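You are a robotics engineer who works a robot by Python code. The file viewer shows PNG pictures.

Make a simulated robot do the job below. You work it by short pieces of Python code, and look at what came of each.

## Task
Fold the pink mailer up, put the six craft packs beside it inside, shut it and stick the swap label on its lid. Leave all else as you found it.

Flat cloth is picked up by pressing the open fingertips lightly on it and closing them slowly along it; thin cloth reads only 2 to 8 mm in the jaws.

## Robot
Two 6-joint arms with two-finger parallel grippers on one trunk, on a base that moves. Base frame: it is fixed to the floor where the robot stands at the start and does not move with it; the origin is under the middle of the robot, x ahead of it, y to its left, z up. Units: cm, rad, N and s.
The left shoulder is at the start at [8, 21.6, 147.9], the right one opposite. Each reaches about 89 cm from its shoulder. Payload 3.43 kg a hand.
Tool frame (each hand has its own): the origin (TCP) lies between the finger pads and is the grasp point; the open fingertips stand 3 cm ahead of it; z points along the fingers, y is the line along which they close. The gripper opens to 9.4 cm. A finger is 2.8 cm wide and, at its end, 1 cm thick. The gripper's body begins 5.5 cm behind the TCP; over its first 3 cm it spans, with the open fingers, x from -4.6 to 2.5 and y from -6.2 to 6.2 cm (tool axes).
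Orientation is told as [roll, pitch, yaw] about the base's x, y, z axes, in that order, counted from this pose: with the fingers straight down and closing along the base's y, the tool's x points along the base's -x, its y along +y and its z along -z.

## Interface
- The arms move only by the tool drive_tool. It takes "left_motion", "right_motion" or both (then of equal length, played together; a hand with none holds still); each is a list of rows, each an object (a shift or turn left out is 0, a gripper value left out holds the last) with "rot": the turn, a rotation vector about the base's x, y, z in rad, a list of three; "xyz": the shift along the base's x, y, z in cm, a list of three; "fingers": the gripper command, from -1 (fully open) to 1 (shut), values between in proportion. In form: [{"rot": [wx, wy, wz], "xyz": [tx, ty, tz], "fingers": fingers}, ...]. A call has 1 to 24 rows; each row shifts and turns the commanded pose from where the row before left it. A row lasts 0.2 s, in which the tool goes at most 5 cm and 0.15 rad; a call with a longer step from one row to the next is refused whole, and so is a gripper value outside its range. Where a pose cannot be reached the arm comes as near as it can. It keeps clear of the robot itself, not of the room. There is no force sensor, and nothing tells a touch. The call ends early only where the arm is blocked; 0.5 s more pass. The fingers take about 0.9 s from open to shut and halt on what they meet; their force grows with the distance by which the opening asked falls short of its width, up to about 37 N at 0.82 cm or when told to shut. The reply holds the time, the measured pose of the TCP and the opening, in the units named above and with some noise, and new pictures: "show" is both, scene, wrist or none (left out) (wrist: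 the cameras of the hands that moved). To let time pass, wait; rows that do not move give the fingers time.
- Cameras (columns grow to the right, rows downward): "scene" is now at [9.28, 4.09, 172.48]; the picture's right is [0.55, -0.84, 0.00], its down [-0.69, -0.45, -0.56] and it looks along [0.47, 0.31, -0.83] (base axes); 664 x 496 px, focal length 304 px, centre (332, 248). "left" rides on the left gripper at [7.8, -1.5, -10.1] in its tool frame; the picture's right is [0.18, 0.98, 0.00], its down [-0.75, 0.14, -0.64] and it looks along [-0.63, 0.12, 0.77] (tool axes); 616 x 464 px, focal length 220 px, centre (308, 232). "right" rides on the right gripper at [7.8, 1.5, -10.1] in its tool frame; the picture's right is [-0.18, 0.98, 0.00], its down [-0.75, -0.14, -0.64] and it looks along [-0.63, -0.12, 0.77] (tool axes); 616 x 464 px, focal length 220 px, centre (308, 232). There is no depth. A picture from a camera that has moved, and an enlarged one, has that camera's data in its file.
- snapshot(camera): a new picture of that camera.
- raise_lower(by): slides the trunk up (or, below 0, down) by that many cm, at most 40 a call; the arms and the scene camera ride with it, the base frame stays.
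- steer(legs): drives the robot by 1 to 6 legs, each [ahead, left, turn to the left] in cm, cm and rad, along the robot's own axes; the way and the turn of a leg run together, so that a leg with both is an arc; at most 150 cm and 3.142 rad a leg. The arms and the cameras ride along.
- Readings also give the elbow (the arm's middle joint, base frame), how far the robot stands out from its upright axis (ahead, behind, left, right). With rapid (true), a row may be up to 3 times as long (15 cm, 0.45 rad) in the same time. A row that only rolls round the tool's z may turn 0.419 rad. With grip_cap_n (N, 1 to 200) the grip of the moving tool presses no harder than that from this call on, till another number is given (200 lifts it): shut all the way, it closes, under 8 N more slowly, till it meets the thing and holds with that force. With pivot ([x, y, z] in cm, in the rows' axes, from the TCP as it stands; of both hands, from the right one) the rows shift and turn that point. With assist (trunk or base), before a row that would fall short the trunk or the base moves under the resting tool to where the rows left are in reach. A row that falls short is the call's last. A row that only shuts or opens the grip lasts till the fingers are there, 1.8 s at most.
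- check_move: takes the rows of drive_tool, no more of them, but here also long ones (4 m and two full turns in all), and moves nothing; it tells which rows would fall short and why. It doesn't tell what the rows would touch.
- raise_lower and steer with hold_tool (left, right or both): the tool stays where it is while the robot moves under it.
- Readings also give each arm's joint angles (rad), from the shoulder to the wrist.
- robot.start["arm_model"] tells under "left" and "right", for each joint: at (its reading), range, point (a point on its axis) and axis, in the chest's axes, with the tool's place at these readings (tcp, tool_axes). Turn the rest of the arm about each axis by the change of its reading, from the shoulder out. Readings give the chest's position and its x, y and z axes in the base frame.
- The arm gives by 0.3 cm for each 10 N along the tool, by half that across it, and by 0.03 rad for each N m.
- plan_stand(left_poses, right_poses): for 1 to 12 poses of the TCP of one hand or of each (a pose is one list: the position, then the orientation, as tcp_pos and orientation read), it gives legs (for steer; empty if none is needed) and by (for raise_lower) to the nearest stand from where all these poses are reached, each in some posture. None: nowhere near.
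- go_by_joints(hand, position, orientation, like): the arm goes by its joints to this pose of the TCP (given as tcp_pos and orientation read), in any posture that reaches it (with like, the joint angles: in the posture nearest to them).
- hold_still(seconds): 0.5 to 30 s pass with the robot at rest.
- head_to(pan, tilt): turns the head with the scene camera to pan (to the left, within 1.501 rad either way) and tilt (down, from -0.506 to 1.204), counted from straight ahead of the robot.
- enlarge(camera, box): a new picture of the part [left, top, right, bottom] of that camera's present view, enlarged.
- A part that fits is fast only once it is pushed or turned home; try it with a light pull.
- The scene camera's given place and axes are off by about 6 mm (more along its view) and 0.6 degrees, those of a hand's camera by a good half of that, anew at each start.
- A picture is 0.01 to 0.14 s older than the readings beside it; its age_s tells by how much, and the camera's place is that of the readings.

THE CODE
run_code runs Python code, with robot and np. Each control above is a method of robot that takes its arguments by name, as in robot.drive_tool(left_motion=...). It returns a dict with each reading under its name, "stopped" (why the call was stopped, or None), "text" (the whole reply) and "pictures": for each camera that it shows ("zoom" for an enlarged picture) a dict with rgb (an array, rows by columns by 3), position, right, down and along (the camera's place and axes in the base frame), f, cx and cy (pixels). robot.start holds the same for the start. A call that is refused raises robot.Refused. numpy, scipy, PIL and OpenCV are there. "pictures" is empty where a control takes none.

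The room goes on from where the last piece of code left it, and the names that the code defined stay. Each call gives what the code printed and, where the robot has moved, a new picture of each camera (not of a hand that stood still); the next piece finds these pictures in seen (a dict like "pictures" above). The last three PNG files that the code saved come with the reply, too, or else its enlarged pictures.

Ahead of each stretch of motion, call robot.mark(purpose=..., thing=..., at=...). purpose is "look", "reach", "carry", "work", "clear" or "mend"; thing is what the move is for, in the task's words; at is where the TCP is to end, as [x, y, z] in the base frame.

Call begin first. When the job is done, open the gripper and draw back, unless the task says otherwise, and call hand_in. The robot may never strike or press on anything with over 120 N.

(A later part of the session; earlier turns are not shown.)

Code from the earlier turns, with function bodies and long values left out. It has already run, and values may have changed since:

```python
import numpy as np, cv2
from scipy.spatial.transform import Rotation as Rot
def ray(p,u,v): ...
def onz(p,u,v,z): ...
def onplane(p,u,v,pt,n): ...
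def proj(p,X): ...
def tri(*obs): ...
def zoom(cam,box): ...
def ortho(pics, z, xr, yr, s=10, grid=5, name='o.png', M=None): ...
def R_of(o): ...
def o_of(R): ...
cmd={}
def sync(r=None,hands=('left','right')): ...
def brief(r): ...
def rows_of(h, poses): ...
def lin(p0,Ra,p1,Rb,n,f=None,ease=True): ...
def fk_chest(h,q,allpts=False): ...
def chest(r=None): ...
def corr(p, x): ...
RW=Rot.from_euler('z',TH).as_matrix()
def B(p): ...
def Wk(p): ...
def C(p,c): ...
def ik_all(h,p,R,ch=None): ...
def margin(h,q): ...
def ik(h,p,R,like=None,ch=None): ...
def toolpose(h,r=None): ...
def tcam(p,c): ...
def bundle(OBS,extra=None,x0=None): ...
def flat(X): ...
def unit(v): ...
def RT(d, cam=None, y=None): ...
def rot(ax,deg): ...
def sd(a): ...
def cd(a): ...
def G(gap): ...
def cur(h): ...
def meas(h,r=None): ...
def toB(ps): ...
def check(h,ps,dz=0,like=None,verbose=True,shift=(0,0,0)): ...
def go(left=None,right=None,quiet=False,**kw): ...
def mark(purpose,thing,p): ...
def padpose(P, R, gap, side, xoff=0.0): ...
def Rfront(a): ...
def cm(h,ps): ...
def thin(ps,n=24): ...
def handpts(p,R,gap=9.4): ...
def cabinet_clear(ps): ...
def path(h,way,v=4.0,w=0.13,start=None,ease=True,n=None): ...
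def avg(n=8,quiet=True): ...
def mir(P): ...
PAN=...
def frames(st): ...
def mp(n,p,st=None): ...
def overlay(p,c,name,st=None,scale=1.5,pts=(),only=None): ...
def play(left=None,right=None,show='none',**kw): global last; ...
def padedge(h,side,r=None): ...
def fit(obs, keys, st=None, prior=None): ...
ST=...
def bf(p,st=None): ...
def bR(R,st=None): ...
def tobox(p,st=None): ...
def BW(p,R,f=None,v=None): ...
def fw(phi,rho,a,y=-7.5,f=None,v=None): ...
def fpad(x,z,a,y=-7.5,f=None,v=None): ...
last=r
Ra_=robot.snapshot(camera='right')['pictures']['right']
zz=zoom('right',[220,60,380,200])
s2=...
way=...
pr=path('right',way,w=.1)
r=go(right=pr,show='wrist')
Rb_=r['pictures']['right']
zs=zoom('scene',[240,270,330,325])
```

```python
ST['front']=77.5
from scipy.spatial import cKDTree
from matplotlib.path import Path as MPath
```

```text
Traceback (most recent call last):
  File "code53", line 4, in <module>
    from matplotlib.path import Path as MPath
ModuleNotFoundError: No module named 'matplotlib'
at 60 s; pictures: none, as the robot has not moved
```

```python
ST['front']=77.5
def _samp(P,st=0.4):
    P=np.array(P,np.float32);lo,hi=P.min(0),P.max(0)
    g=np.stack(np.meshgrid(np.arange(lo[0],hi[0],st),np.arange(lo[1],hi[1],st)),-1).reshape(-1,2)
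    g=[q for q in g if cv2.pointPolygonTest(P,(float(q[0]),float(q[1])),False)>0]
    e=[np.linspace(a,b,max(2,int(np.linalg.norm(a-b)/.25))) for a,b in zip(P,np.roll(P,-1,0))]
    Q=np.vstack(([np.array(g)] if g else [])+e);return np.c_[Q,np.full(len(Q),-0.1)]
SAMP={n:_samp(v[3]) for n,v in PAN.items()}
_frames=frames
def frames(st):
    R=st['R'] if 'R' in st else rot([0,0,1],st.get('yaw',0))@rot([0,1,0],st.get('pitch',0))@rot([1,0,0],st.get('roll',0))
    F={'base':(R,np.array([st.get('x',0),st.get('y',0),st.get('z',0)],float))}
    for n,(par,hp,ax,P) in PAN.items():
        if par is None: continue
        R,t=F[par];Q=rot(ax,st.get(n,0));h=np.array([*hp,-0.1]);F[n]=(R@Q,t+R@(h-Q@h))
    return F
def parts(h,gap):
    sg=1 if h=='right' else -1;g=gap/2
    return {'f+':((-1.4,g,0.5),(1.4,g+1.0,3)),'f-':((-1.4,-g-1.0,0.5),(1.4,-g,3)),'F+':((-1.4,g,-5.5),(1.4,g+1.6,0.5)),'F-':((-1.4,-g-1.6,-5.5),(1.4,-g,0.5)),
     'rail':((-2.5,-max(6.0,g+2),-8),(2.5,max(6.0,g+2),-5.5)),'body':((-2.5,-5.2,-12.5),(2.5,5.2,-8)),'bulge':((-4.6,-2.3,-13),(-2.5,2.3,-5.8)),
     'neck':((-3.5,-3.5,-24.3),(3.5,3.5,-12.5)),'cam':((6.4,sg*1.6-1.8,-13.2),(10.3,sg*1.6+1.8,-8.9)),'stalk':((2.5,sg*.8-1.3,-15),(7,sg*.8+1.3,-11.5))}
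def dist_parts(h,p,R,gap,X):
    Q=(X-p)@R;out={}
    for k,(lo,hi) in parts(h,gap).items():
        d=np.maximum(np.array(lo)-Q,Q-np.array(hi));out[k]=float((np.linalg.norm(np.maximum(d,0),axis=1)+np.minimum(d.max(1),0)).min())
    return out
def hpts(h,p,R,gap,st=0.8):
    L={}
    for k,(lo,hi) in parts(h,gap).items():
        g=np.stack(np.meshgrid(*[np.linspace(a,b,max(2,int(np.ceil((b-a)/st))+1)) for a,b in zip(lo,hi)],indexing='ij'),-1).reshape(-1,3)
        L[k]=g[((g==lo)|(g==hi)).any(1)]@R.T+p
    return L
OBST={'board':((-17.8,-72,-50),(40,27.8,-0.2)),'top':((-19.2,-82,-50),(41,37,-0.85)),'cabinet':((-19.2,36.4,-50),(43,90,35.2)),'packs':((-15,-54,-1),(15,-30.2,1.6)),'card':((19.8,-74,-1),(40,-28.6,32)),'dispenser':((-5,-72,-1),(13,-57,10)),'wall':((41,-100,-50),(60,100,100))}
def report(h,ps,sts=None,gap=None,lim=0.6,skip=(),other=None):
    g=gap if gap is not None else last[h+'_finger_gap'];best={}
    for i,(p,R,f) in enumerate(ps):
        if f is not None: g=max((1-f)/2*9.4,0.2)
        st=sts if isinstance(sts,dict) else (sts[min(i,len(sts)-1)] if sts else None)
        if st is not None:
            F=frames(st)
            for n in PAN:
                X=SAMP[n]@F[n][0].T+F[n][1]
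                if np.linalg.norm(X.mean(0)-p)>45: continue
                for k,d in dist_parts(h,p,R,g,X).items():
                    if d<best.get((k,n),(lim,))[0]: best[(k,n)]=(d,i)
        L=hpts(h,p,R,g,1.5)
        for k,X in L.items():
            for n,(lo,hi) in OBST.items():
                d=np.maximum(np.array(lo)-X,X-np.array(hi));d=float((np.linalg.norm(np.maximum(d,0),axis=1)+np.minimum(d.max(1),0)).min())
                if d<best.get((k,n),(max(lim,1.0 if n not in('board','top') else lim),))[0]: best[(k,n)]=(d,i)
        if other is not None:
            o=other[min(i,len(other)-1)];oh='left' if h=='right' else 'right'
            d=min(dist_parts(oh,o[0],o[1],last[oh+'_finger_gap'] if o[2] is None else max((1-o[2])/2*9.4,.2),np.vstack(list(L.values()))).values())
            if d<best.get(('hand','other'),(2.0,))[0]: best[('hand','other')]=(d,i)
    print(h,'near:',', '.join(f'{k[0]}/{k[1]} {v[0]:.1f}@{v[1]}' for k,v in sorted(best.items(),key=lambda kv:kv[1][0]) if k[1] not in skip and k not in skip) or 'nothing')
def on(n,p,R,st):
    F=frames(st)[n];return F[0]@np.array(p,float)+F[1],F[0]@R
# grips, in flat panel coordinates
GL=(np.array([-7.4-5.3,6.0,-0.1]),RT([1,0,0],cam=[0,1,0]))       # left hand on the front wall
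GR=(np.array([13.25,-12.75,-0.1]),RT([0,1,0],cam=[1,0,0]))        # right hand on the back wall, over its ear
def rolled(st,alpha,piv):
    R=rot([0,0,1],st['yaw']);Q=rot([1,0,0],alpha);c=np.array([0,piv,-0.2]);t=R@(c-Q@c)
    return {**st,'roll':alpha,'x':st['x']+t[0],'y':st['y']+t[1],'z':t[2]}
S_flat={**ST,'z':0};S_t={**S_flat,'yaw':-2,'x':-7.0,'y':-1.0};S_up=rolled(S_t,-12,20)
for dz in(-5,-7,-9):
    print('dz',dz)
    pl=[(*on('front',*GL,S_flat),None),(*on('front',*GL,S_up),None)];check('left',pl,dz)
    pr=[(*on('back',GR[0]+[0,-9,0],GR[1],S_up),None)]+[(*on('back',*GR,{**S_up,'back':a}),None) for a in range(0,126,5)]
    q=check('right',pr[:1],dz,like=[0,.5,0,.8,1.5,-1.5,0]);q=check('right',pr,dz,like=q)
sts=[S_up]+[{**S_up,'back':a} for a in range(0,126,5)]
report('right',pr,sts,gap=0.2,skip=('back','bearR'));report('left',pl[1:]*len(sts),sts,gap=.2,skip=('front',))
```

```text
dz -5
left rows 2 margin (np.float64(0.27), 'row', 1, 'joint', 6) max joint step 1.41 wrist dist 39.8 end q [-0.01 -0.25  0.    2.21  0.21 -1.74 -1.49]
right rows 1 margin (np.float64(0.23), 'row', 0, 'joint', 7) max joint step 0 wrist dist 67.0 end q [ 0.19  0.6   0.    0.63  1.31 -1.66  2.77]
right rows 27 margin (np.float64(0.23), 'row', 0, 'joint', 7) max joint step 0.17 wrist dist 67.5 end q [-0.    0.19  0.    1.36  1.36 -1.55  0.95]
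dz -7
left rows 2 margin (np.float64(0.2), 'row', 1, 'joint', 6) max joint step 1.42 wrist dist 38.4 end q [-0.01 -0.23  0.    2.26  0.21 -1.8  -1.48]
right rows 1 margin (np.float64(0.13), 'row', 0, 'joint', 7) max joint step 0 wrist dist 65.7 end q [ 0.19  0.55  0.    0.78  1.32 -1.69  2.87]
right rows 27 margin (np.float64(0.13), 'row', 0, 'joint', 7) max joint step 0.17 wrist dist 66.2 end q [-0.    0.18  0.    1.43  1.36 -1.57  1.01]
dz -9
left rows 2 margin (np.float64(0.14), 'row', 1, 'joint', 6) max joint step 1.43 wrist dist 37.0 end q [-0.01 -0.2   0.    2.3   0.22 -1.87 -1.46]
right rows 1 margin (np.float64(0.05), 'row', 0, 'joint', 7) max joint step 0 wrist dist 64.5 end q [ 0.19  0.52  0.    0.9   1.33 -1.71  2.96]
right rows 27 margin (np.float64(0.05), 'row', 0, 'joint', 7) max joint step 0.17 wrist dist 65.0 end q [-0.    0.18  0.    1.5   1.36 -1.58  1.07]
right near: rail/outR -0.5@26, rail/spR -0.5@26, rail/inR -0.5@26, bulge/spR -0.2@26, bulge/inR -0.2@26, body/inR -0.1@26, bulge/outR -0.1@26, neck/inR -0.0@26, f+/lid 0.2@10, f-/lid 0.2@17, f-/wingR 0.3@17, f+/wingR 0.3@17
left near: neck/flap 0.0@26, body/flap 0.5@26
at 60 s; pictures: none, as the robot has not moved
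```

```python
S_t={**S_flat,'yaw':-2,'x':-6.0,'y':-1.0};S_up=rolled(S_t,-12,20)
pG,RG=on('front',*GL,S_flat)
p0,Rl=cur('left');p1,Rr=cur('right')
Rmid=Rot.from_rotvec(0.3*Rot.from_matrix(RG@Rl.T).as_rotvec()).as_matrix()@Rl
Rmid2=Rot.from_rotvec(0.7*Rot.from_matrix(RG@Rl.T).as_rotvec()).as_matrix()@Rl
pl=path('left',[(p0+[0,0.3,2.5],Rl,None,1.5),(p0+[-1.5,1.5,7],Rmid,G(6)),(p0+[-5.5,1.5,9.3],Rmid2,None),(pG+[0,0,7],RG,None)],v=2.5,w=0.12)
pS,RS=on('back',GR[0]+[0,-9.5,0],GR[1],S_up)
pr=path('right',[(p1+[0,-1.5,4],Rr,None,2.0),(pS+[-6,-1,10],RS,G(6))],v=3.5,w=0.13)
print(len(pl),len(pr))
check('left',pl);check('right',pr);print(cm('left',pl));print(cm('right',pr))
report('left',pl,S_flat,other=pr);report('right',pr,S_flat)
```

```text
16 18
left rows 16 margin (np.float64(0.24), 'row', 11, 'joint', 6) max joint step 0.12 wrist dist 53.2 end q [-0.32 -0.22  0.    2.17 -0.1  -1.76 -1.14]
right rows 18 margin (np.float64(-0.13), 'row', 16, 'joint', 7) max joint step 6.21 wrist dist 60.2 end q [ 0.24  0.35  0.    1.21  1.35 -1.79  3.08]
every row is in reach
right hand would fall short: row 17, 18 (row 17: joint 6 at its end (1 is at the shoulder); short by 1.1 cm and 0.105 rad; another posture of the arm reaches the last pose; with assist the robot looks for a place from which the rows are in reach)
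left near: f-/base 0.2@0, f+/base 0.2@0, f+/board 0.3@0, f-/board 0.3@0
right near: nothing
at 60 s; pictures: scene
```

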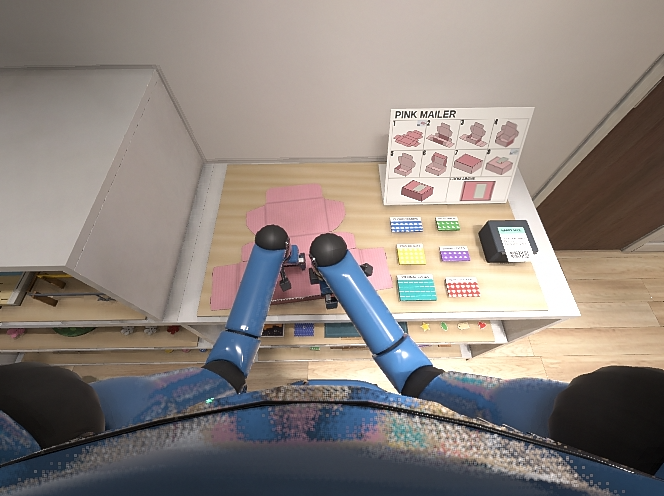

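```python
def fkW(h,q):
    c,Cm=chest();P,Q=fk_chest(h,q);return Wk(c+Cm@P),RW.T@Cm@Q
def jway(h,qa,qb,pa,pb,n=20,f=None,lift=0,sched=None):
    # waypoints by joint interpolation, corrected so that they meet the exact end poses
    out=[];ea=(pa[0]-fkW(h,qa)[0],pa[1]@fkW(h,qa)[1].T);eb=(pb[0]-fkW(h,qb)[0],pb[1]@fkW(h,qb)[1].T)
    for i in range(1,n+1):
        t=i/n;s=np.full(7,t) if sched is None else np.array(sched(t));p,R=fkW(h,qa+(qb-qa)*s)
        rv=(1-t)*Rot.from_matrix(ea[1]).as_rotvec()+t*Rot.from_matrix(eb[1]).as_rotvec()
        out.append((p+(1-t)*ea[0]+t*eb[0]+[0,0,lift*np.sin(np.pi*t)],Rot.from_rotvec(rv).as_matrix()@R,f))
    return out
pa=(p1+[0,-2,4],Rr);qa=ik('right',B(pa[0]),RW@pa[1])
pb=(pS+[-4,-1,9],rot(RS[:,2],-20)@RS);qb=ik('right',B(pb[0]),RW@pb[1],like=[0,.5,0,.8,1.5,-1.5,2.5]);print(qa,qb,pb[1][:,0])
sch=lambda t:[min(1,1.6*t)]*4+[t]*3
pr=path('right',[(*pa,None,2.0)]+jway('right',qa,qb,pa,pb,f=G(6),lift=1,sched=sch),v=3.5,w=0.145)
print(len(pr));check('right',pr);print(cm('right',thin(pr)));report('right',pr,S_flat,other=pl)
print([np.round(p,0).tolist() for p,R,f in pr[::3]])
```

```text
[-0.56  0.1   0.    1.89 -0.02 -1.94 -1.15] [ 0.23  0.42  0.    1.07  1.34 -1.77  2.66] [0.94 0.04 0.33]
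35
right rows 35 margin (np.float64(0.06), 'row', 2, 'joint', 6) max joint step 0.15 wrist dist 62.4 end q [ 0.23  0.42  0.    1.07  1.34 -1.77  2.66]
every row is in reach
right near: nothing
[[-13.0, -10.0, 10.0], [-12.0, -12.0, 13.0], [-10.0, -14.0, 11.0], [-8.0, -16.0, 10.0], [-6.0, -18.0, 10.0], [-5.0, -20.0, 9.0], [-3.0, -22.0, 9.0], [-2.0, -25.0, 10.0], [-1.0, -27.0, 10.0], [0.0, -26.0, 12.0], [1.0, -25.0, 15.0], [2.0, -24.0, 17.0]]
at 60 s; pictures: scene
```

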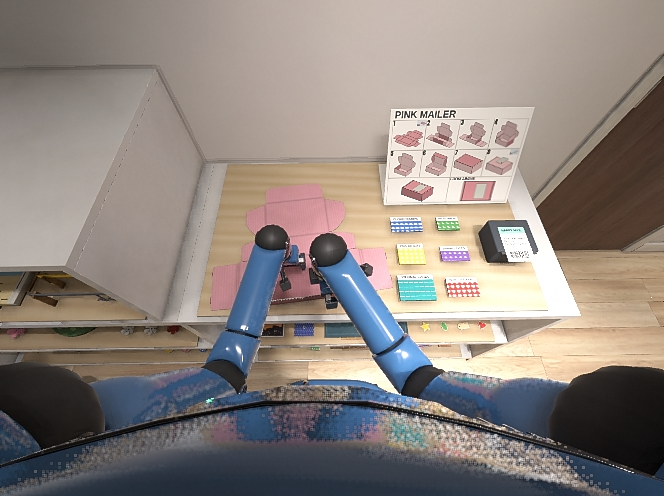

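```python
pb=(pS+[0.3,-1.0,9],rot(RS[:,2],-15)@RS);qb=ik('right',B(pb[0]),RW@pb[1],like=[0,.5,0,.8,1.5,-1.5,2.5]);print(qb)
sch=lambda t:[min(1,1.3*t)]*4+[t]*3
pr=path('right',[(*pa,None,2.0)]+jway('right',qa,qb,pa,pb,f=G(6),lift=3.5,sched=sch),v=3.5,w=0.145)
q=check('right',pr);t=cm('right',thin(pr));print(len(pr),t);report('right',pr,S_flat,other=pl,lim=1.0)
print([np.round(p,0).tolist() for p,R,f in pr[::3]])
assert q is not None and 'every' in t
pl=path('left',[(p0+[0,0.3,2.5],Rl,None,1.5),(p0+[-1.5,1.5,7],Rmid,G(6)),(p0+[-5.5,1.5,9.3],Rmid2,None),(pG+[0,0,7],RG,None)],v=2.5,w=0.12,n=20)
report('right',pr,S_flat,other=pl,lim=1.0)
mark('reach','pink mailer front wall',pG)
r=go(left=pl,right=pr,show='wrist')
overlay(r['pictures']['left'],'l','a.png')
```

```text
[ 0.21  0.59  0.    0.78  1.32 -1.72  2.64]
right rows 36 margin (np.float64(0.05), 'row', 11, 'joint', 6) max joint step 0.13 wrist dist 65.7 end q [ 0.21  0.59  0.    0.78  1.32 -1.72  2.64]
36 every row is in reach
right near: nothing
[[-13.0, -10.0, 10.0], [-12.0, -12.0, 13.0], [-10.0, -12.0, 12.0], [-8.0, -13.0, 12.0], [-6.0, -14.0, 12.0], [-4.0, -16.0, 12.0], [-2.0, -17.0, 13.0], [-0.0, -19.0, 13.0], [2.0, -22.0, 14.0], [3.0, -24.0, 14.0], [5.0, -25.0, 15.0], [6.0, -24.0, 17.0]]
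right near: nothing
left at [-15.82   3.58  12.24] err [-0.04  0.17  0.16] rot err [-0.003, -0.006, -0.001] gap 5.98
right at [  6.81 -23.8   17.9 ] err [ 0.01 -0.04  0.22] rot err [0.001, -0.002, -0.002] gap 5.99
at 68 s; pictures: scene, right, left, a.png
```

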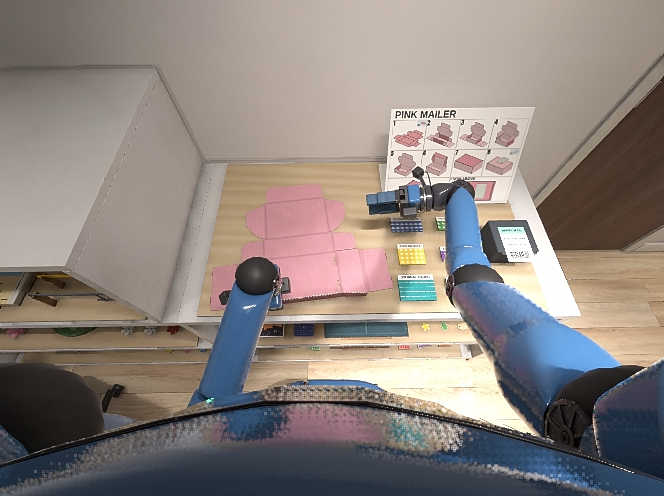

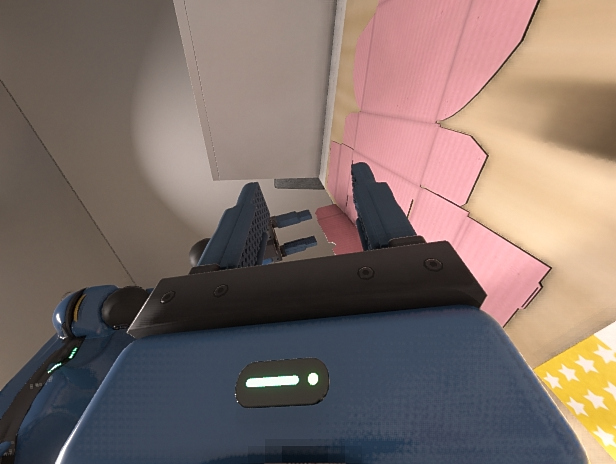

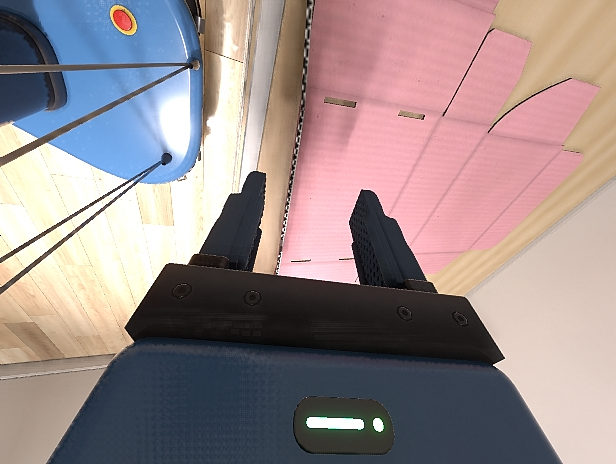

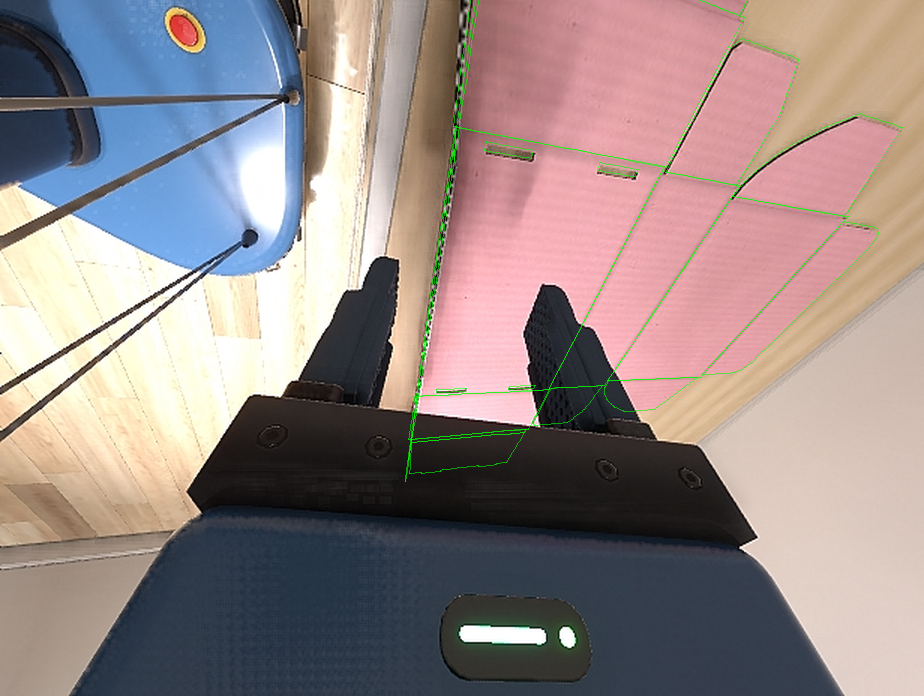

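```python
before={h:cur(h) for h in cmd};c0=np.array(last['chest position'])
r=robot.raise_lower(by=-6);last=r
print(np.array(r['chest position'])-c0,r['trunk travel left (down, up)'])
for h in cmd:
    cmd[h][0]=cmd[h][0]+[0,0,-6];print(h,meas(h)[0]-cur(h)[0])
pl=path('left',[(pG,RG,None,1.0)])+[(pG,RG,1.0)]
def blend(a,b,t): return {k:(1-t)*a.get(k,0)+t*b.get(k,0) for k in set(a)|set(b)}
seq=[rolled(blend(S_flat,S_t,t),-12*min(1,1.3*t),20) for t in np.linspace(0,1,9)[1:]]
for s in seq[:1]: print(s)
pl2=path('left',[(*on('front',*GL,s),None) for s in seq],v=1.0,w=0.04,start=(pG,RG))
check('left',pl+pl2);print(cm('left',pl+pl2));report('right',[(*cur('right'),None)]*len(seq),seq,lim=1.5)
```

```text
[ 0.18  0.06 -5.98] [-68.1, 15.9]
left [-0.01  0.17  0.13]
right [0.04 0.04 0.11]
{'z': np.float64(0.6804311904496836), 'y': np.float64(-1.4804479933264103), 'yaw': np.float64(5.5249999999999995), 'x': np.float64(-6.52677034293935), 'front': np.float64(77.5), 'roll': np.float64(-1.9500000000000002)}
left rows 10 margin (np.float64(0.23), 'row', 9, 'joint', 6) max joint step 0.05 wrist dist 39.0 end q [-0.01 -0.21  0.    2.21  0.21 -1.78 -1.49]
every row is in reach
right near: nothing
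at 69 s; pictures: scene, right, left
```

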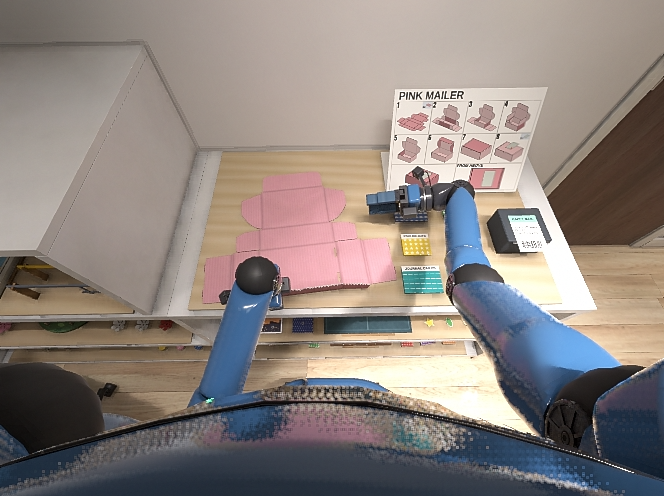

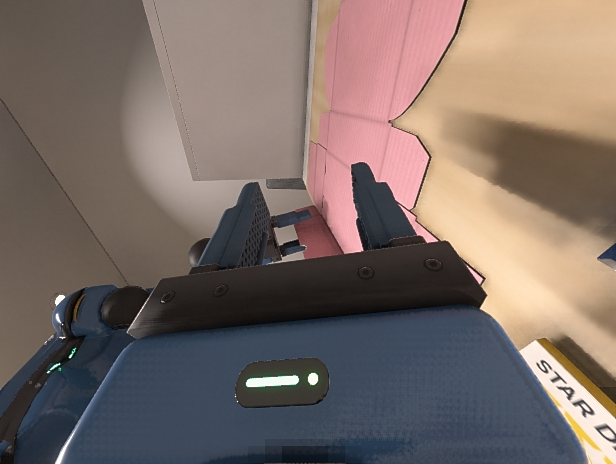

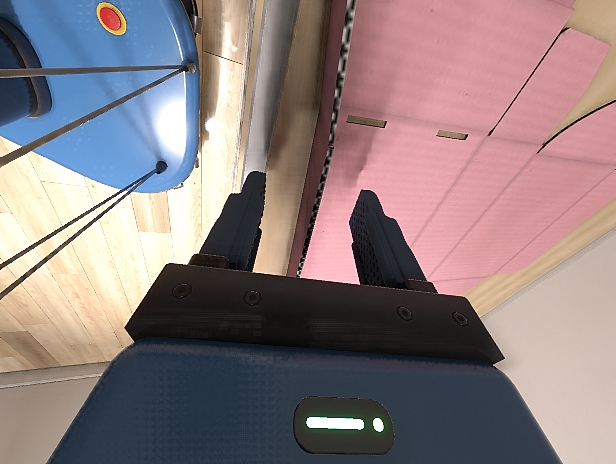

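```python
r=go(left=pl,grip_cap_n=30)
mark('work','pink mailer',pl2[-1][0])
r=go(left=pl2,show='both');L7=r['pictures']['left'];S7=r['pictures']['scene'];R7=robot.snapshot(camera='right')['pictures']['right']
ST=dict(S_up)
overlay(L7,'l','a.png');overlay(R7,'r','b.png')
zs=zoom('scene',[200,160,420,325]);overlay(zs,'s','c.png')
```

```text
left at [-15.89   3.51   5.22] err [-0.11  0.1   0.14] rot err [-0.004, -0.006, 0.0] gap 0.7
left at [-14.3    6.85   7.8 ] err [-0.01  0.15 -0.07] rot err [0.002, -0.003, 0.006] gap 0.7
at 74 s; pictures: scene, left, a.png, b.png, c.png
```

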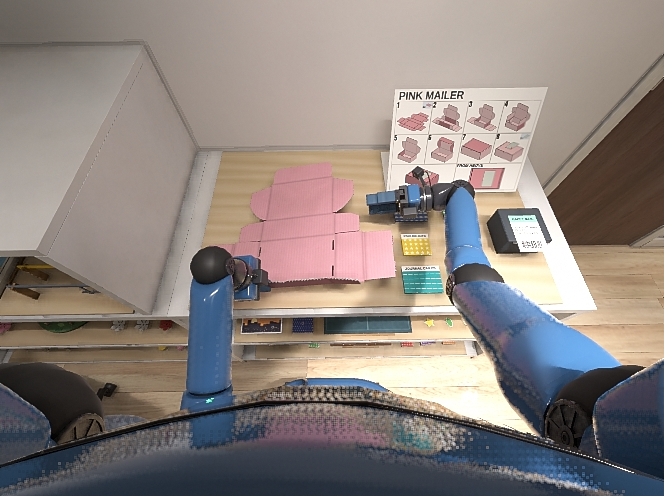

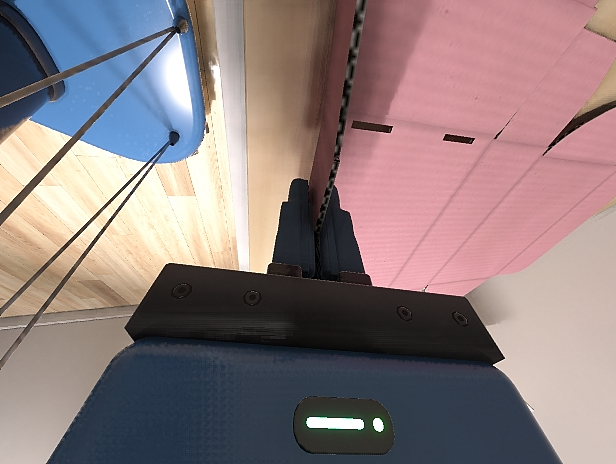

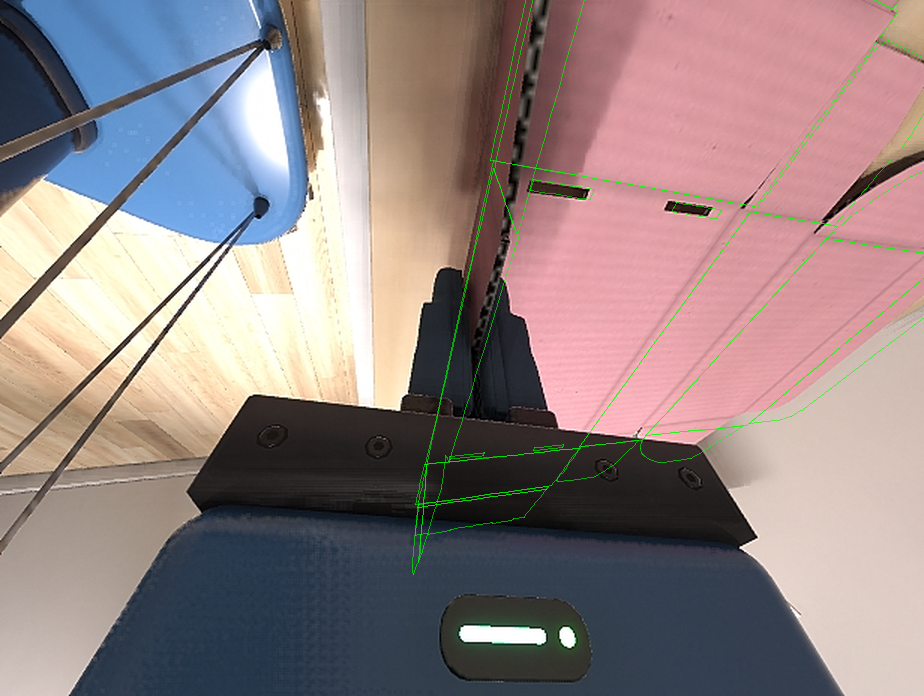

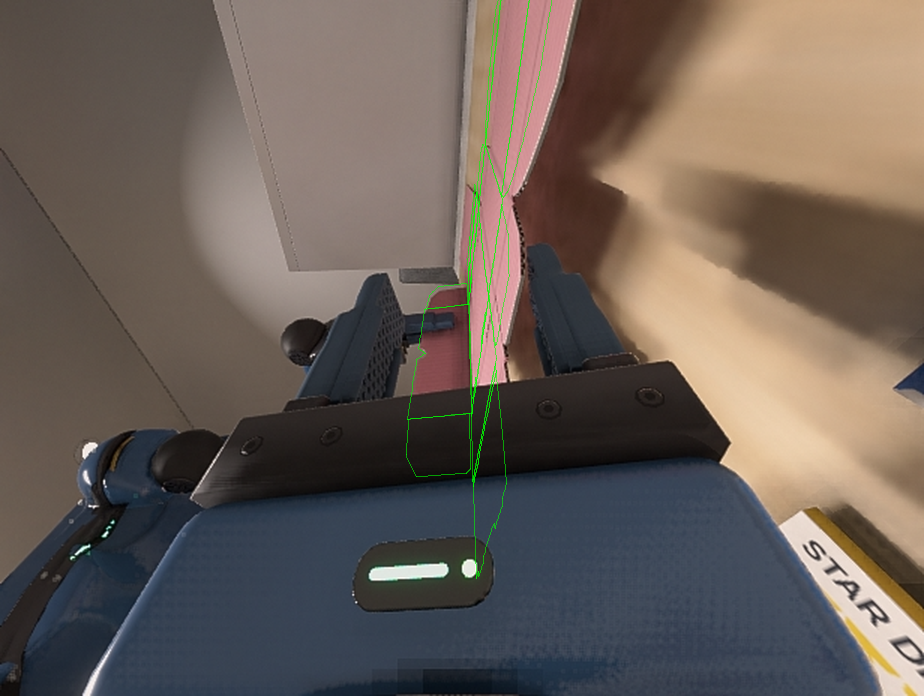

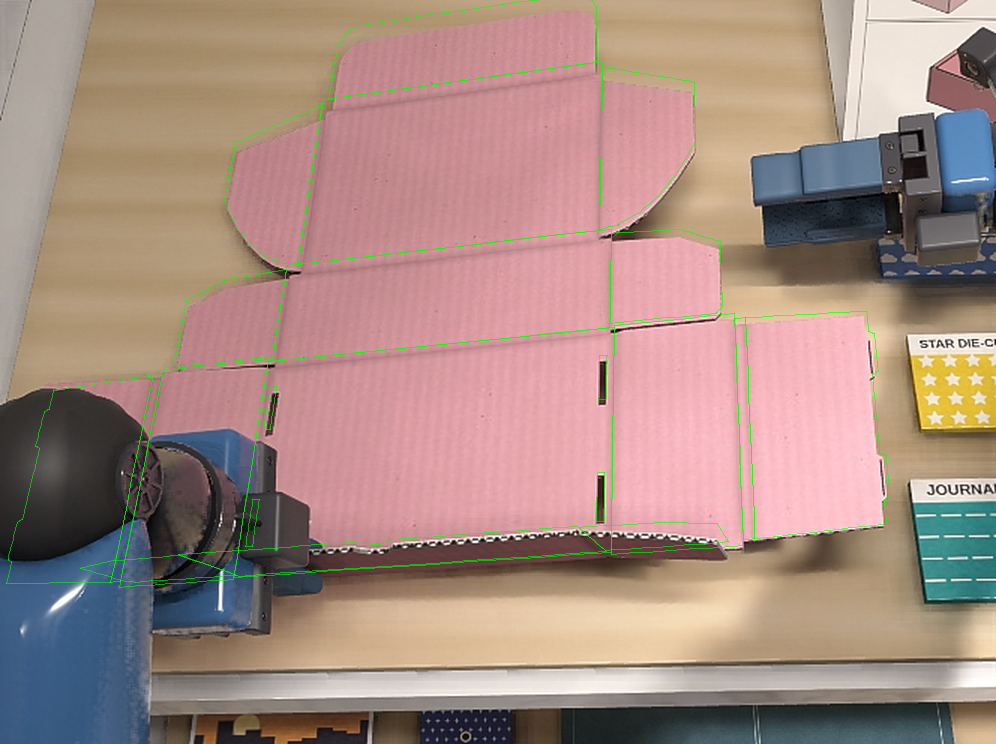

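```python
k=1/1.5
ST=fit([(zs,'s','bearR',(14.2,-15.5),675*k,238*k),(zs,'s','bearR',(12.9,-18),719*k,253*k),(zs,'s','bearR',(8.1,-18),720*k,311*k),(zs,'s','wingR',(26.2,-16.6),694*k,92*k),(zs,'s','wingR',(21.1,-16.6),693*k,153*k),
(zs,'s','lid',(29.15,-10.28),603*k,72*k),(zs,'s','lid',(29.15,10.28),327*k,111*k),(zs,'s','base',(5.46,-10.92),607*k,361*k),(zs,'s','base',(-5.46,-10.92),604*k,523*k),(zs,'s','base',(5.46,10.92),273*k,394*k),(zs,'s','inR',(6.8,-26.48),864*k,316*k),(zs,'s','inR',(-6.8,-26.48),883*k,527*k),
(zs,'s','front',(-14.68,-11.07),588*k,535*k),(zs,'s','fearR',(-12.9,-18),727*k,557*k),
(R7,'r','back',(14.83,-11.07),514*k,197*k),(R7,'r','bearR',(12.9,-18),527*k,277*k),(R7,'r','bearR',(14.2,-15.5),523*k,232*k),
(L7,'l','base',(-5.46,10.92),354,121),(L7,'l','base',(-2.41,10.48),391,133),(L7,'l','base',(5.46,10.92),476,138),(L7,'l','base',(2.41,10.48),443,140)],
['x','y','z','yaw','pitch','roll','back','lid','bearR','outR','front','fearR'],prior={'bearR':.02,'lid':.02,'back':.02})
overlay(R7,'r','b.png');overlay(zs,'s','c.png')
print(on('back',*GR,ST)[0],on('back',*GR,S_up)[0])
```

```text
{'x': -6.04, 'y': -0.6, 'z': 3.76, 'yaw': -1.71, 'pitch': 1.42, 'roll': -11.09, 'back': 0.82, 'lid': -1.17, 'bearR': -0.4, 'outR': 0.02, 'front': 73.1, 'fearR': -10.77} res cm [0.34, -0.08, 0.08, -0.23, 0.18, 0.15, -0.05, 0.12, 0.13, -0.12, -0.04, 0.13, -0.26, -0.04, 0.08, -0.03, 0.15, 0.01, -0.11, -0.11, 0.11, 0.07, 0.26, -0.11, -0.24, 0.05, -0.27, -0.03, 0.05, 0.15, -0.02, -0.2, 0.05, 0.05, -0.1, -0.09, -0.08, -0.06, 0.07, -0.05, 0.06, -0.07]
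[  6.89 -13.51   5.87] [  6.82 -13.47   6.71]
at 74 s; pictures: b.png, c.png
```

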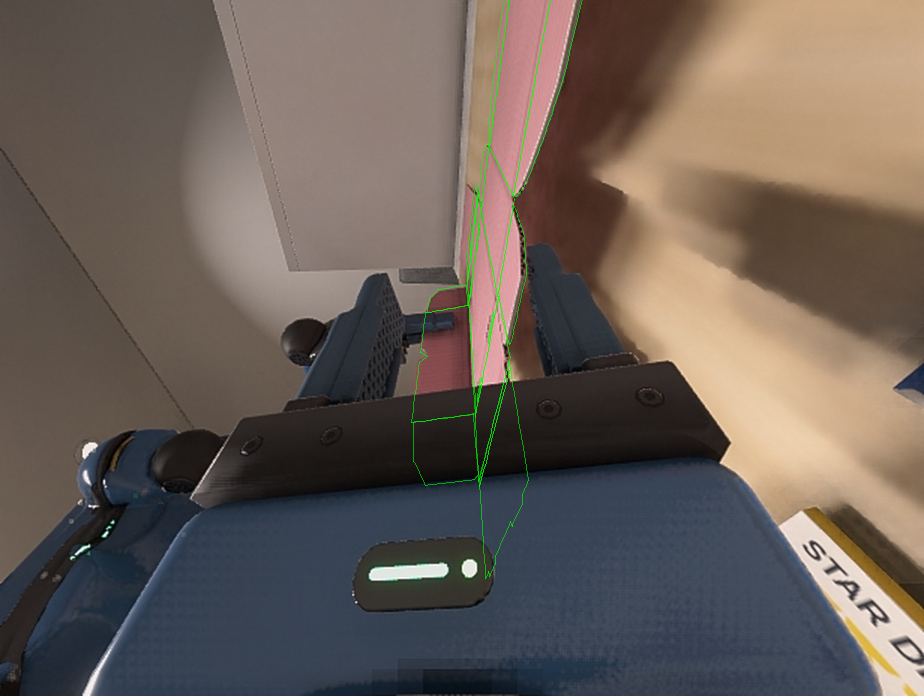

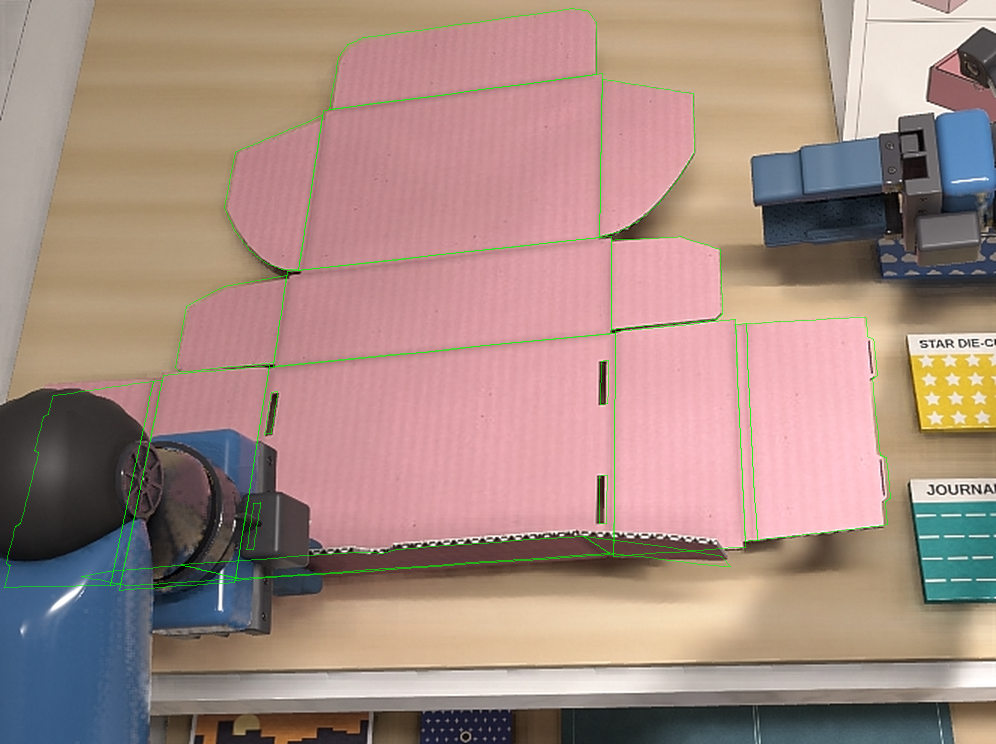

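```python
def repose(st,keep,**ch):
    s={**st,**ch};d=mp('base',keep,st)-mp('base',keep,s)
    for k_,v in zip('xyz',d): s[k_]=s.get(k_,0)+v
    return s
SF=repose({**ST,'back':0,'lid':0,'bearR':0},(-7.4,0,0),pitch=0.0)
dG=unit([-sd(3),cd(3),0]);GR=(np.array([12.85,-9.9,-0.1])-3*dG,RT(dG,cam=[1,0,0]))
pA,RA=on('back',GR[0]+[0,-7.5,0.5],GR[1],SF);pB,RB=on('back',*GR,SF)
pr=path('right',[(pA,RA,G(4.5),2),(pB,RB,None,1.8)],w=.1)
angs=list(np.arange(0,126,5))
fold=path('right',[(*on('back',*GR,{**SF,'back':a}),None) for a in angs[1:]],w=0.11,start=(pB,RB))
check('right',pr+fold);print(cm('right',pr),cm('right',thin(pr+fold)))
report('right',pr,ST,lim=0.8)
print(pB,cur('right')[0])
```

```text
right row 6 out of reach [  6.56 -14.51   6.55] 68.5
right hand would fall short: row 8 (row 8: the arm is stretched; short by 1.0 cm and 0.0 rad; the last pose is in reach with the trunk moved by -10.0 cm; with assist the robot looks for a place from which the rows are in reach) right hand would fall short: row 6, 7 (row 6: the arm is stretched; short by 0.9 cm and 0.0 rad; another posture of the arm reaches the last pose; with assist the robot looks for a place from which the rows are in reach)
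right near: rail/bearR 0.5@7
[  6.59 -13.66   6.33] [  6.8  -23.76  11.68]
at 74 s; pictures: scene
```

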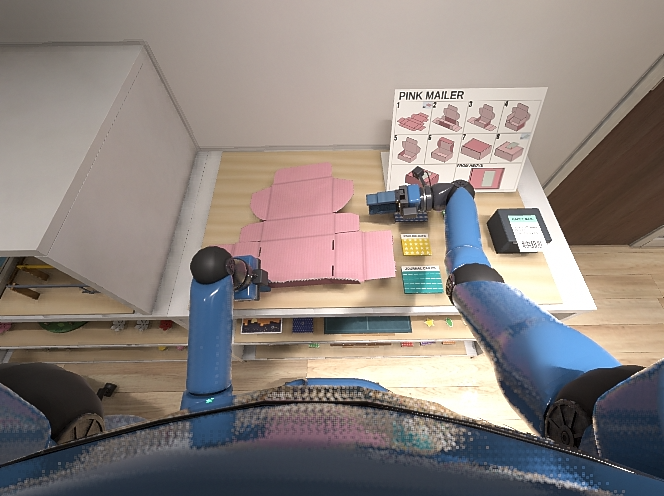

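```python
def carry(st,Rm,piv,shift=(0,0,0)):
    # rigid move of the box (work frame) about a pivot; returns the new state and a pose mapper
    F=frames(st)['base'];piv=np.array(piv,float);shift=np.array(shift,float)
    Rn=Rm@F[0];t=Rm@(F[1]-piv)+piv+shift;e=Rot.from_matrix(Rn).as_euler('ZYX',degrees=True)
    s={**st,'yaw':e[0],'pitch':e[1],'roll':e[2],'x':t[0],'y':t[1],'z':t[2]}
    return s,(lambda p,R:(Rm@(p-piv)+piv+shift,Rm@R))
pL,RL=cur('left')
ST2,mv=carry(ST,rot([0,0,1],-3.5)@rot([1,0,0],-1),[-14,15,0.8],[-0.2,1.0,0.2])
SF=repose({**ST2,'back':0,'lid':0,'bearR':0},(-7.4,0,0),pitch=0.0)
pA,RA=on('back',GR[0]+[0,-7.5,0.3],GR[1],SF);pB,RB=on('back',*GR,SF)
pr1=path('right',[(pA,RA,G(4.5),1.5)],w=.08);pr2=path('right',[(pB,RB,None,1.8)],start=(pA,RA))
pl=path('left',[(*mv(pL,RL),None)],v=.5,w=.02,n=len(pr1)-1)
fold=path('right',[(*on('back',*GR,{**SF,'back':a}),None) for a in angs[1:]],w=0.11,start=(pB,RB))
check('left',pl);check('right',pr1+pr2+fold);print(cm('left',pl),cm('right',thin(pr1+pr2+fold)))
report('right',pr1,[blend(ST,ST2,min(1,(i+1)/len(pl))) for i in range(len(pr1))],lim=0.8);report('right',pr2,ST2,lim=.8,gap=4.5)
print(pA,pB,{k:round(v,1) for k,v in ST2.items()})
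```

```text
left rows 5 margin (np.float64(0.2), 'row', 4, 'joint', 6) max joint step 0.03 wrist dist 37.2 end q [ 0.06 -0.22  0.    2.23  0.26 -1.81 -1.59]
right rows 32 margin (np.float64(0.08), 'row', 4, 'joint', 7) max joint step 0.12 wrist dist 65.5 end q [-0.01  0.11  0.    1.53  1.31 -1.48  1.05]
every row is in reach every row is in reach
right near: nothing
right near: rail/bearR 0.5@5
[  3.94 -21.01   8.88] [  4.6  -13.77   7.01] {'x': np.float64(-7.2), 'y': np.float64(-0.0), 'yaw': np.float64(-5.2), 'z': np.float64(4.2), 'front': 73.1, 'roll': np.float64(-12.1), 'pitch': np.float64(1.4), 'back': 0.8, 'lid': -1.2, 'bearR': -0.4, 'outR': 0.0, 'fearR': -10.8}
at 74 s; pictures: scene
```

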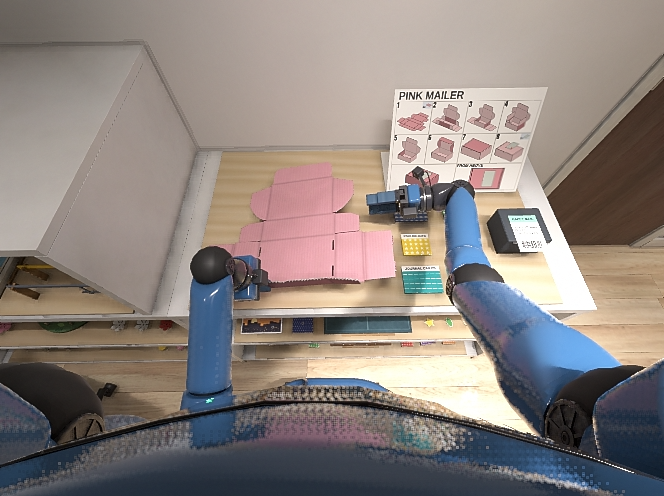

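```python
mark('reach','pink mailer back wall',pB)
r=go(left=pl,right=pr1,show='both');ST=ST2
R7=r['pictures']['right'];overlay(R7,'r','a.png')
zs=zoom('scene',[260,170,440,305]);overlay(zs,'s','b.png')
```

```text
left at [-14.94   7.99   8.2 ] err [ 0.04  0.14 -0.01] rot err [-0.004, -0.004, 0.007] gap 0.7
right at [  3.83 -20.86   8.76] err [-0.11  0.15 -0.12] rot err [0.005, -0.002, -0.004] gap 4.53
at 75 s; pictures: scene, right, left, a.png, b.png
```

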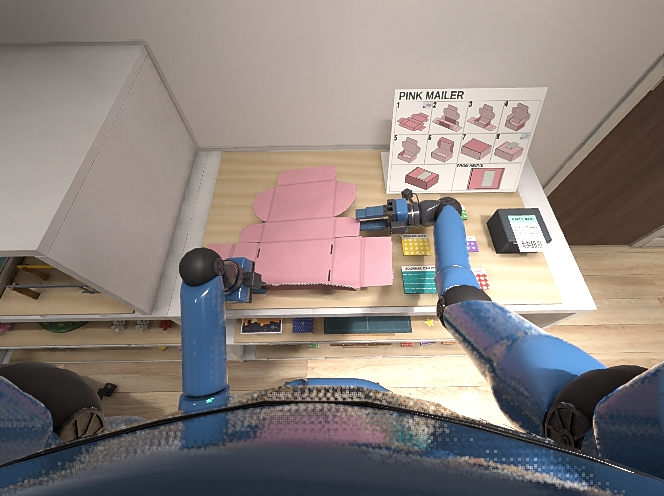

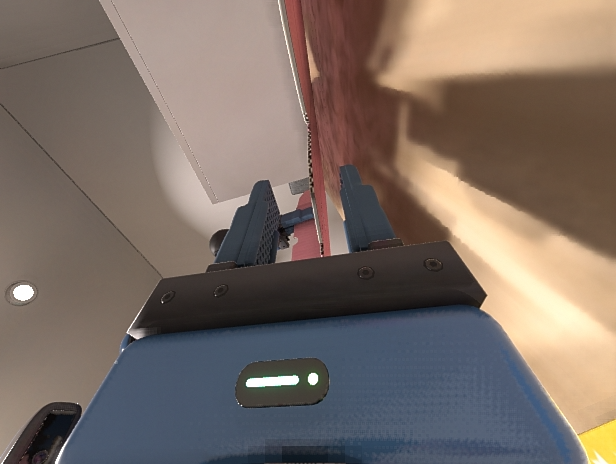

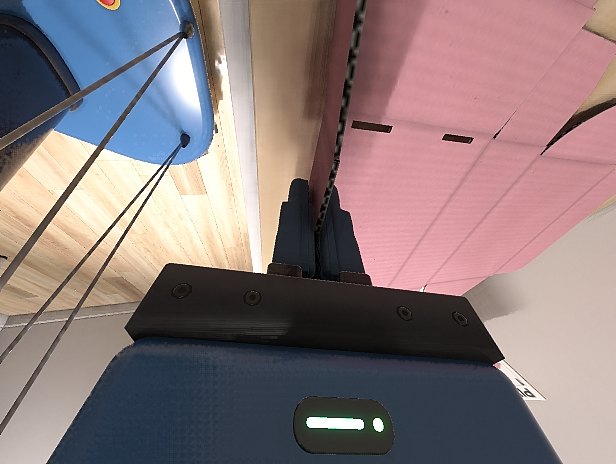

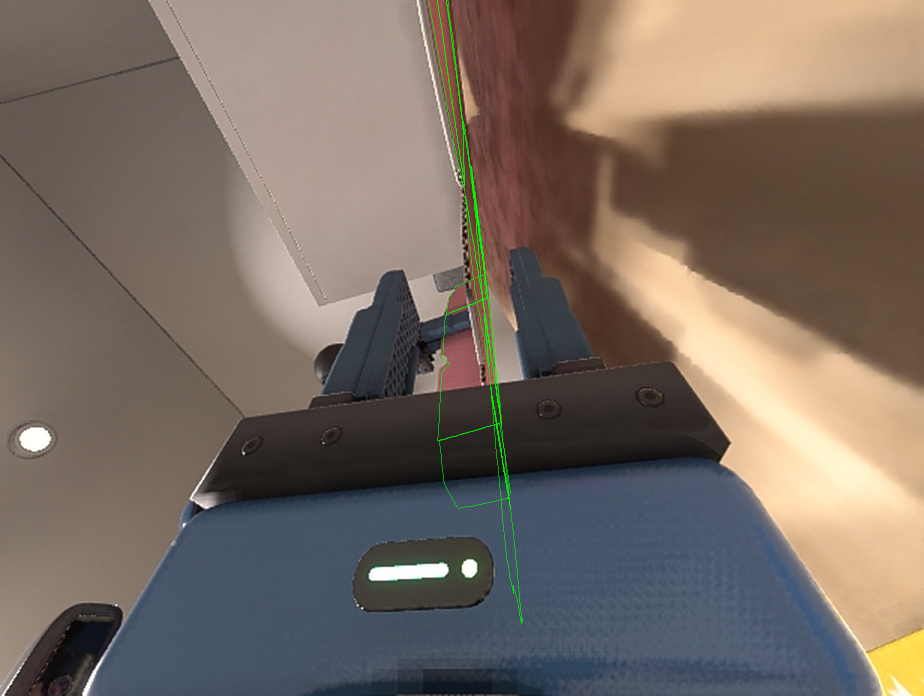

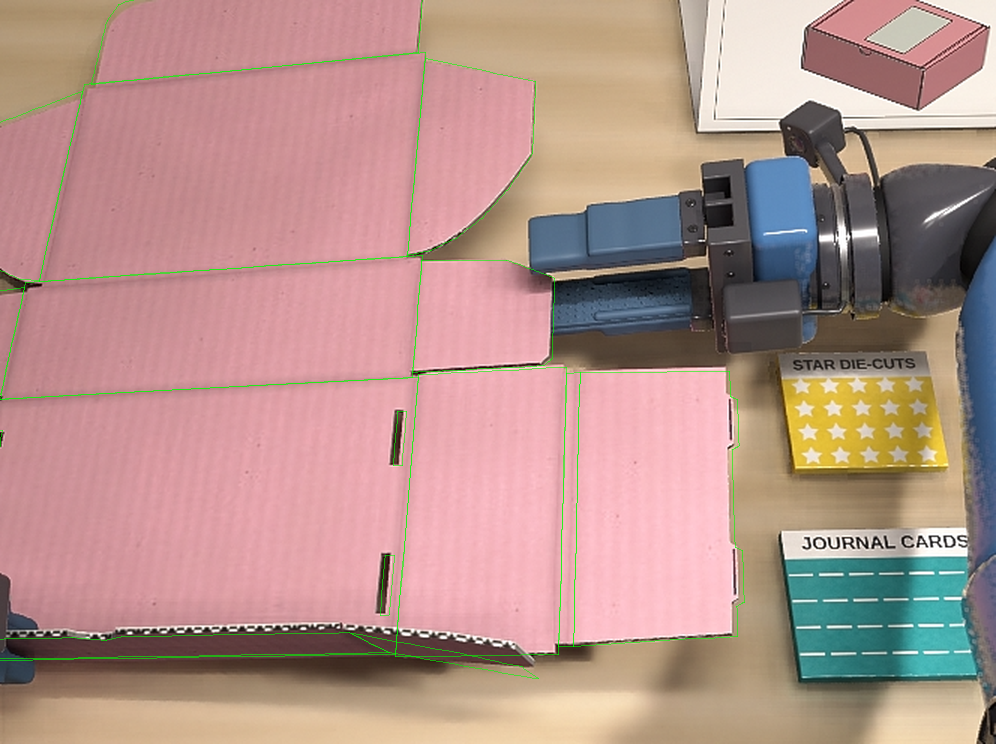

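```python
SF['y']+=0.15
pB,RB=on('back',*GR,SF)
r=go(right=path('right',[(pB,RB,None,1.8)])+[(pB,RB,1.0)],grip_cap_n=30,show='wrist')
R8=r['pictures']['right'];overlay(R8,'r','a.png',SF)
fold=path('right',[(*on('back',*GR,{**SF,'back':a}),None) for a in range(5,91,5)],w=0.11)
mark('work','pink mailer back wall',fold[-1][0])
r=go(right=fold,show='both');print(meas('left')[0]-cur('left')[0],r['left_finger_gap'])
ST={**SF,'back':90}
overlay(r['pictures']['right'],'r','b.png');zs=zoom('scene',[200,150,420,315]);overlay(zs,'s','c.png')
```

```text
right at [  4.7  -13.67   7.08] err [ 0.1  -0.05  0.06] rot err [0.005, -0.0, -0.004] gap 0.65
right at [ -0.85 -11.93  12.51] err [0.03 0.01 0.01] rot err [-0.0, 0.004, 0.001] gap 0.65
[ 0.07  0.16 -0.06] 0.7
at 82 s; pictures: scene, right, a.png, b.png, c.png
```

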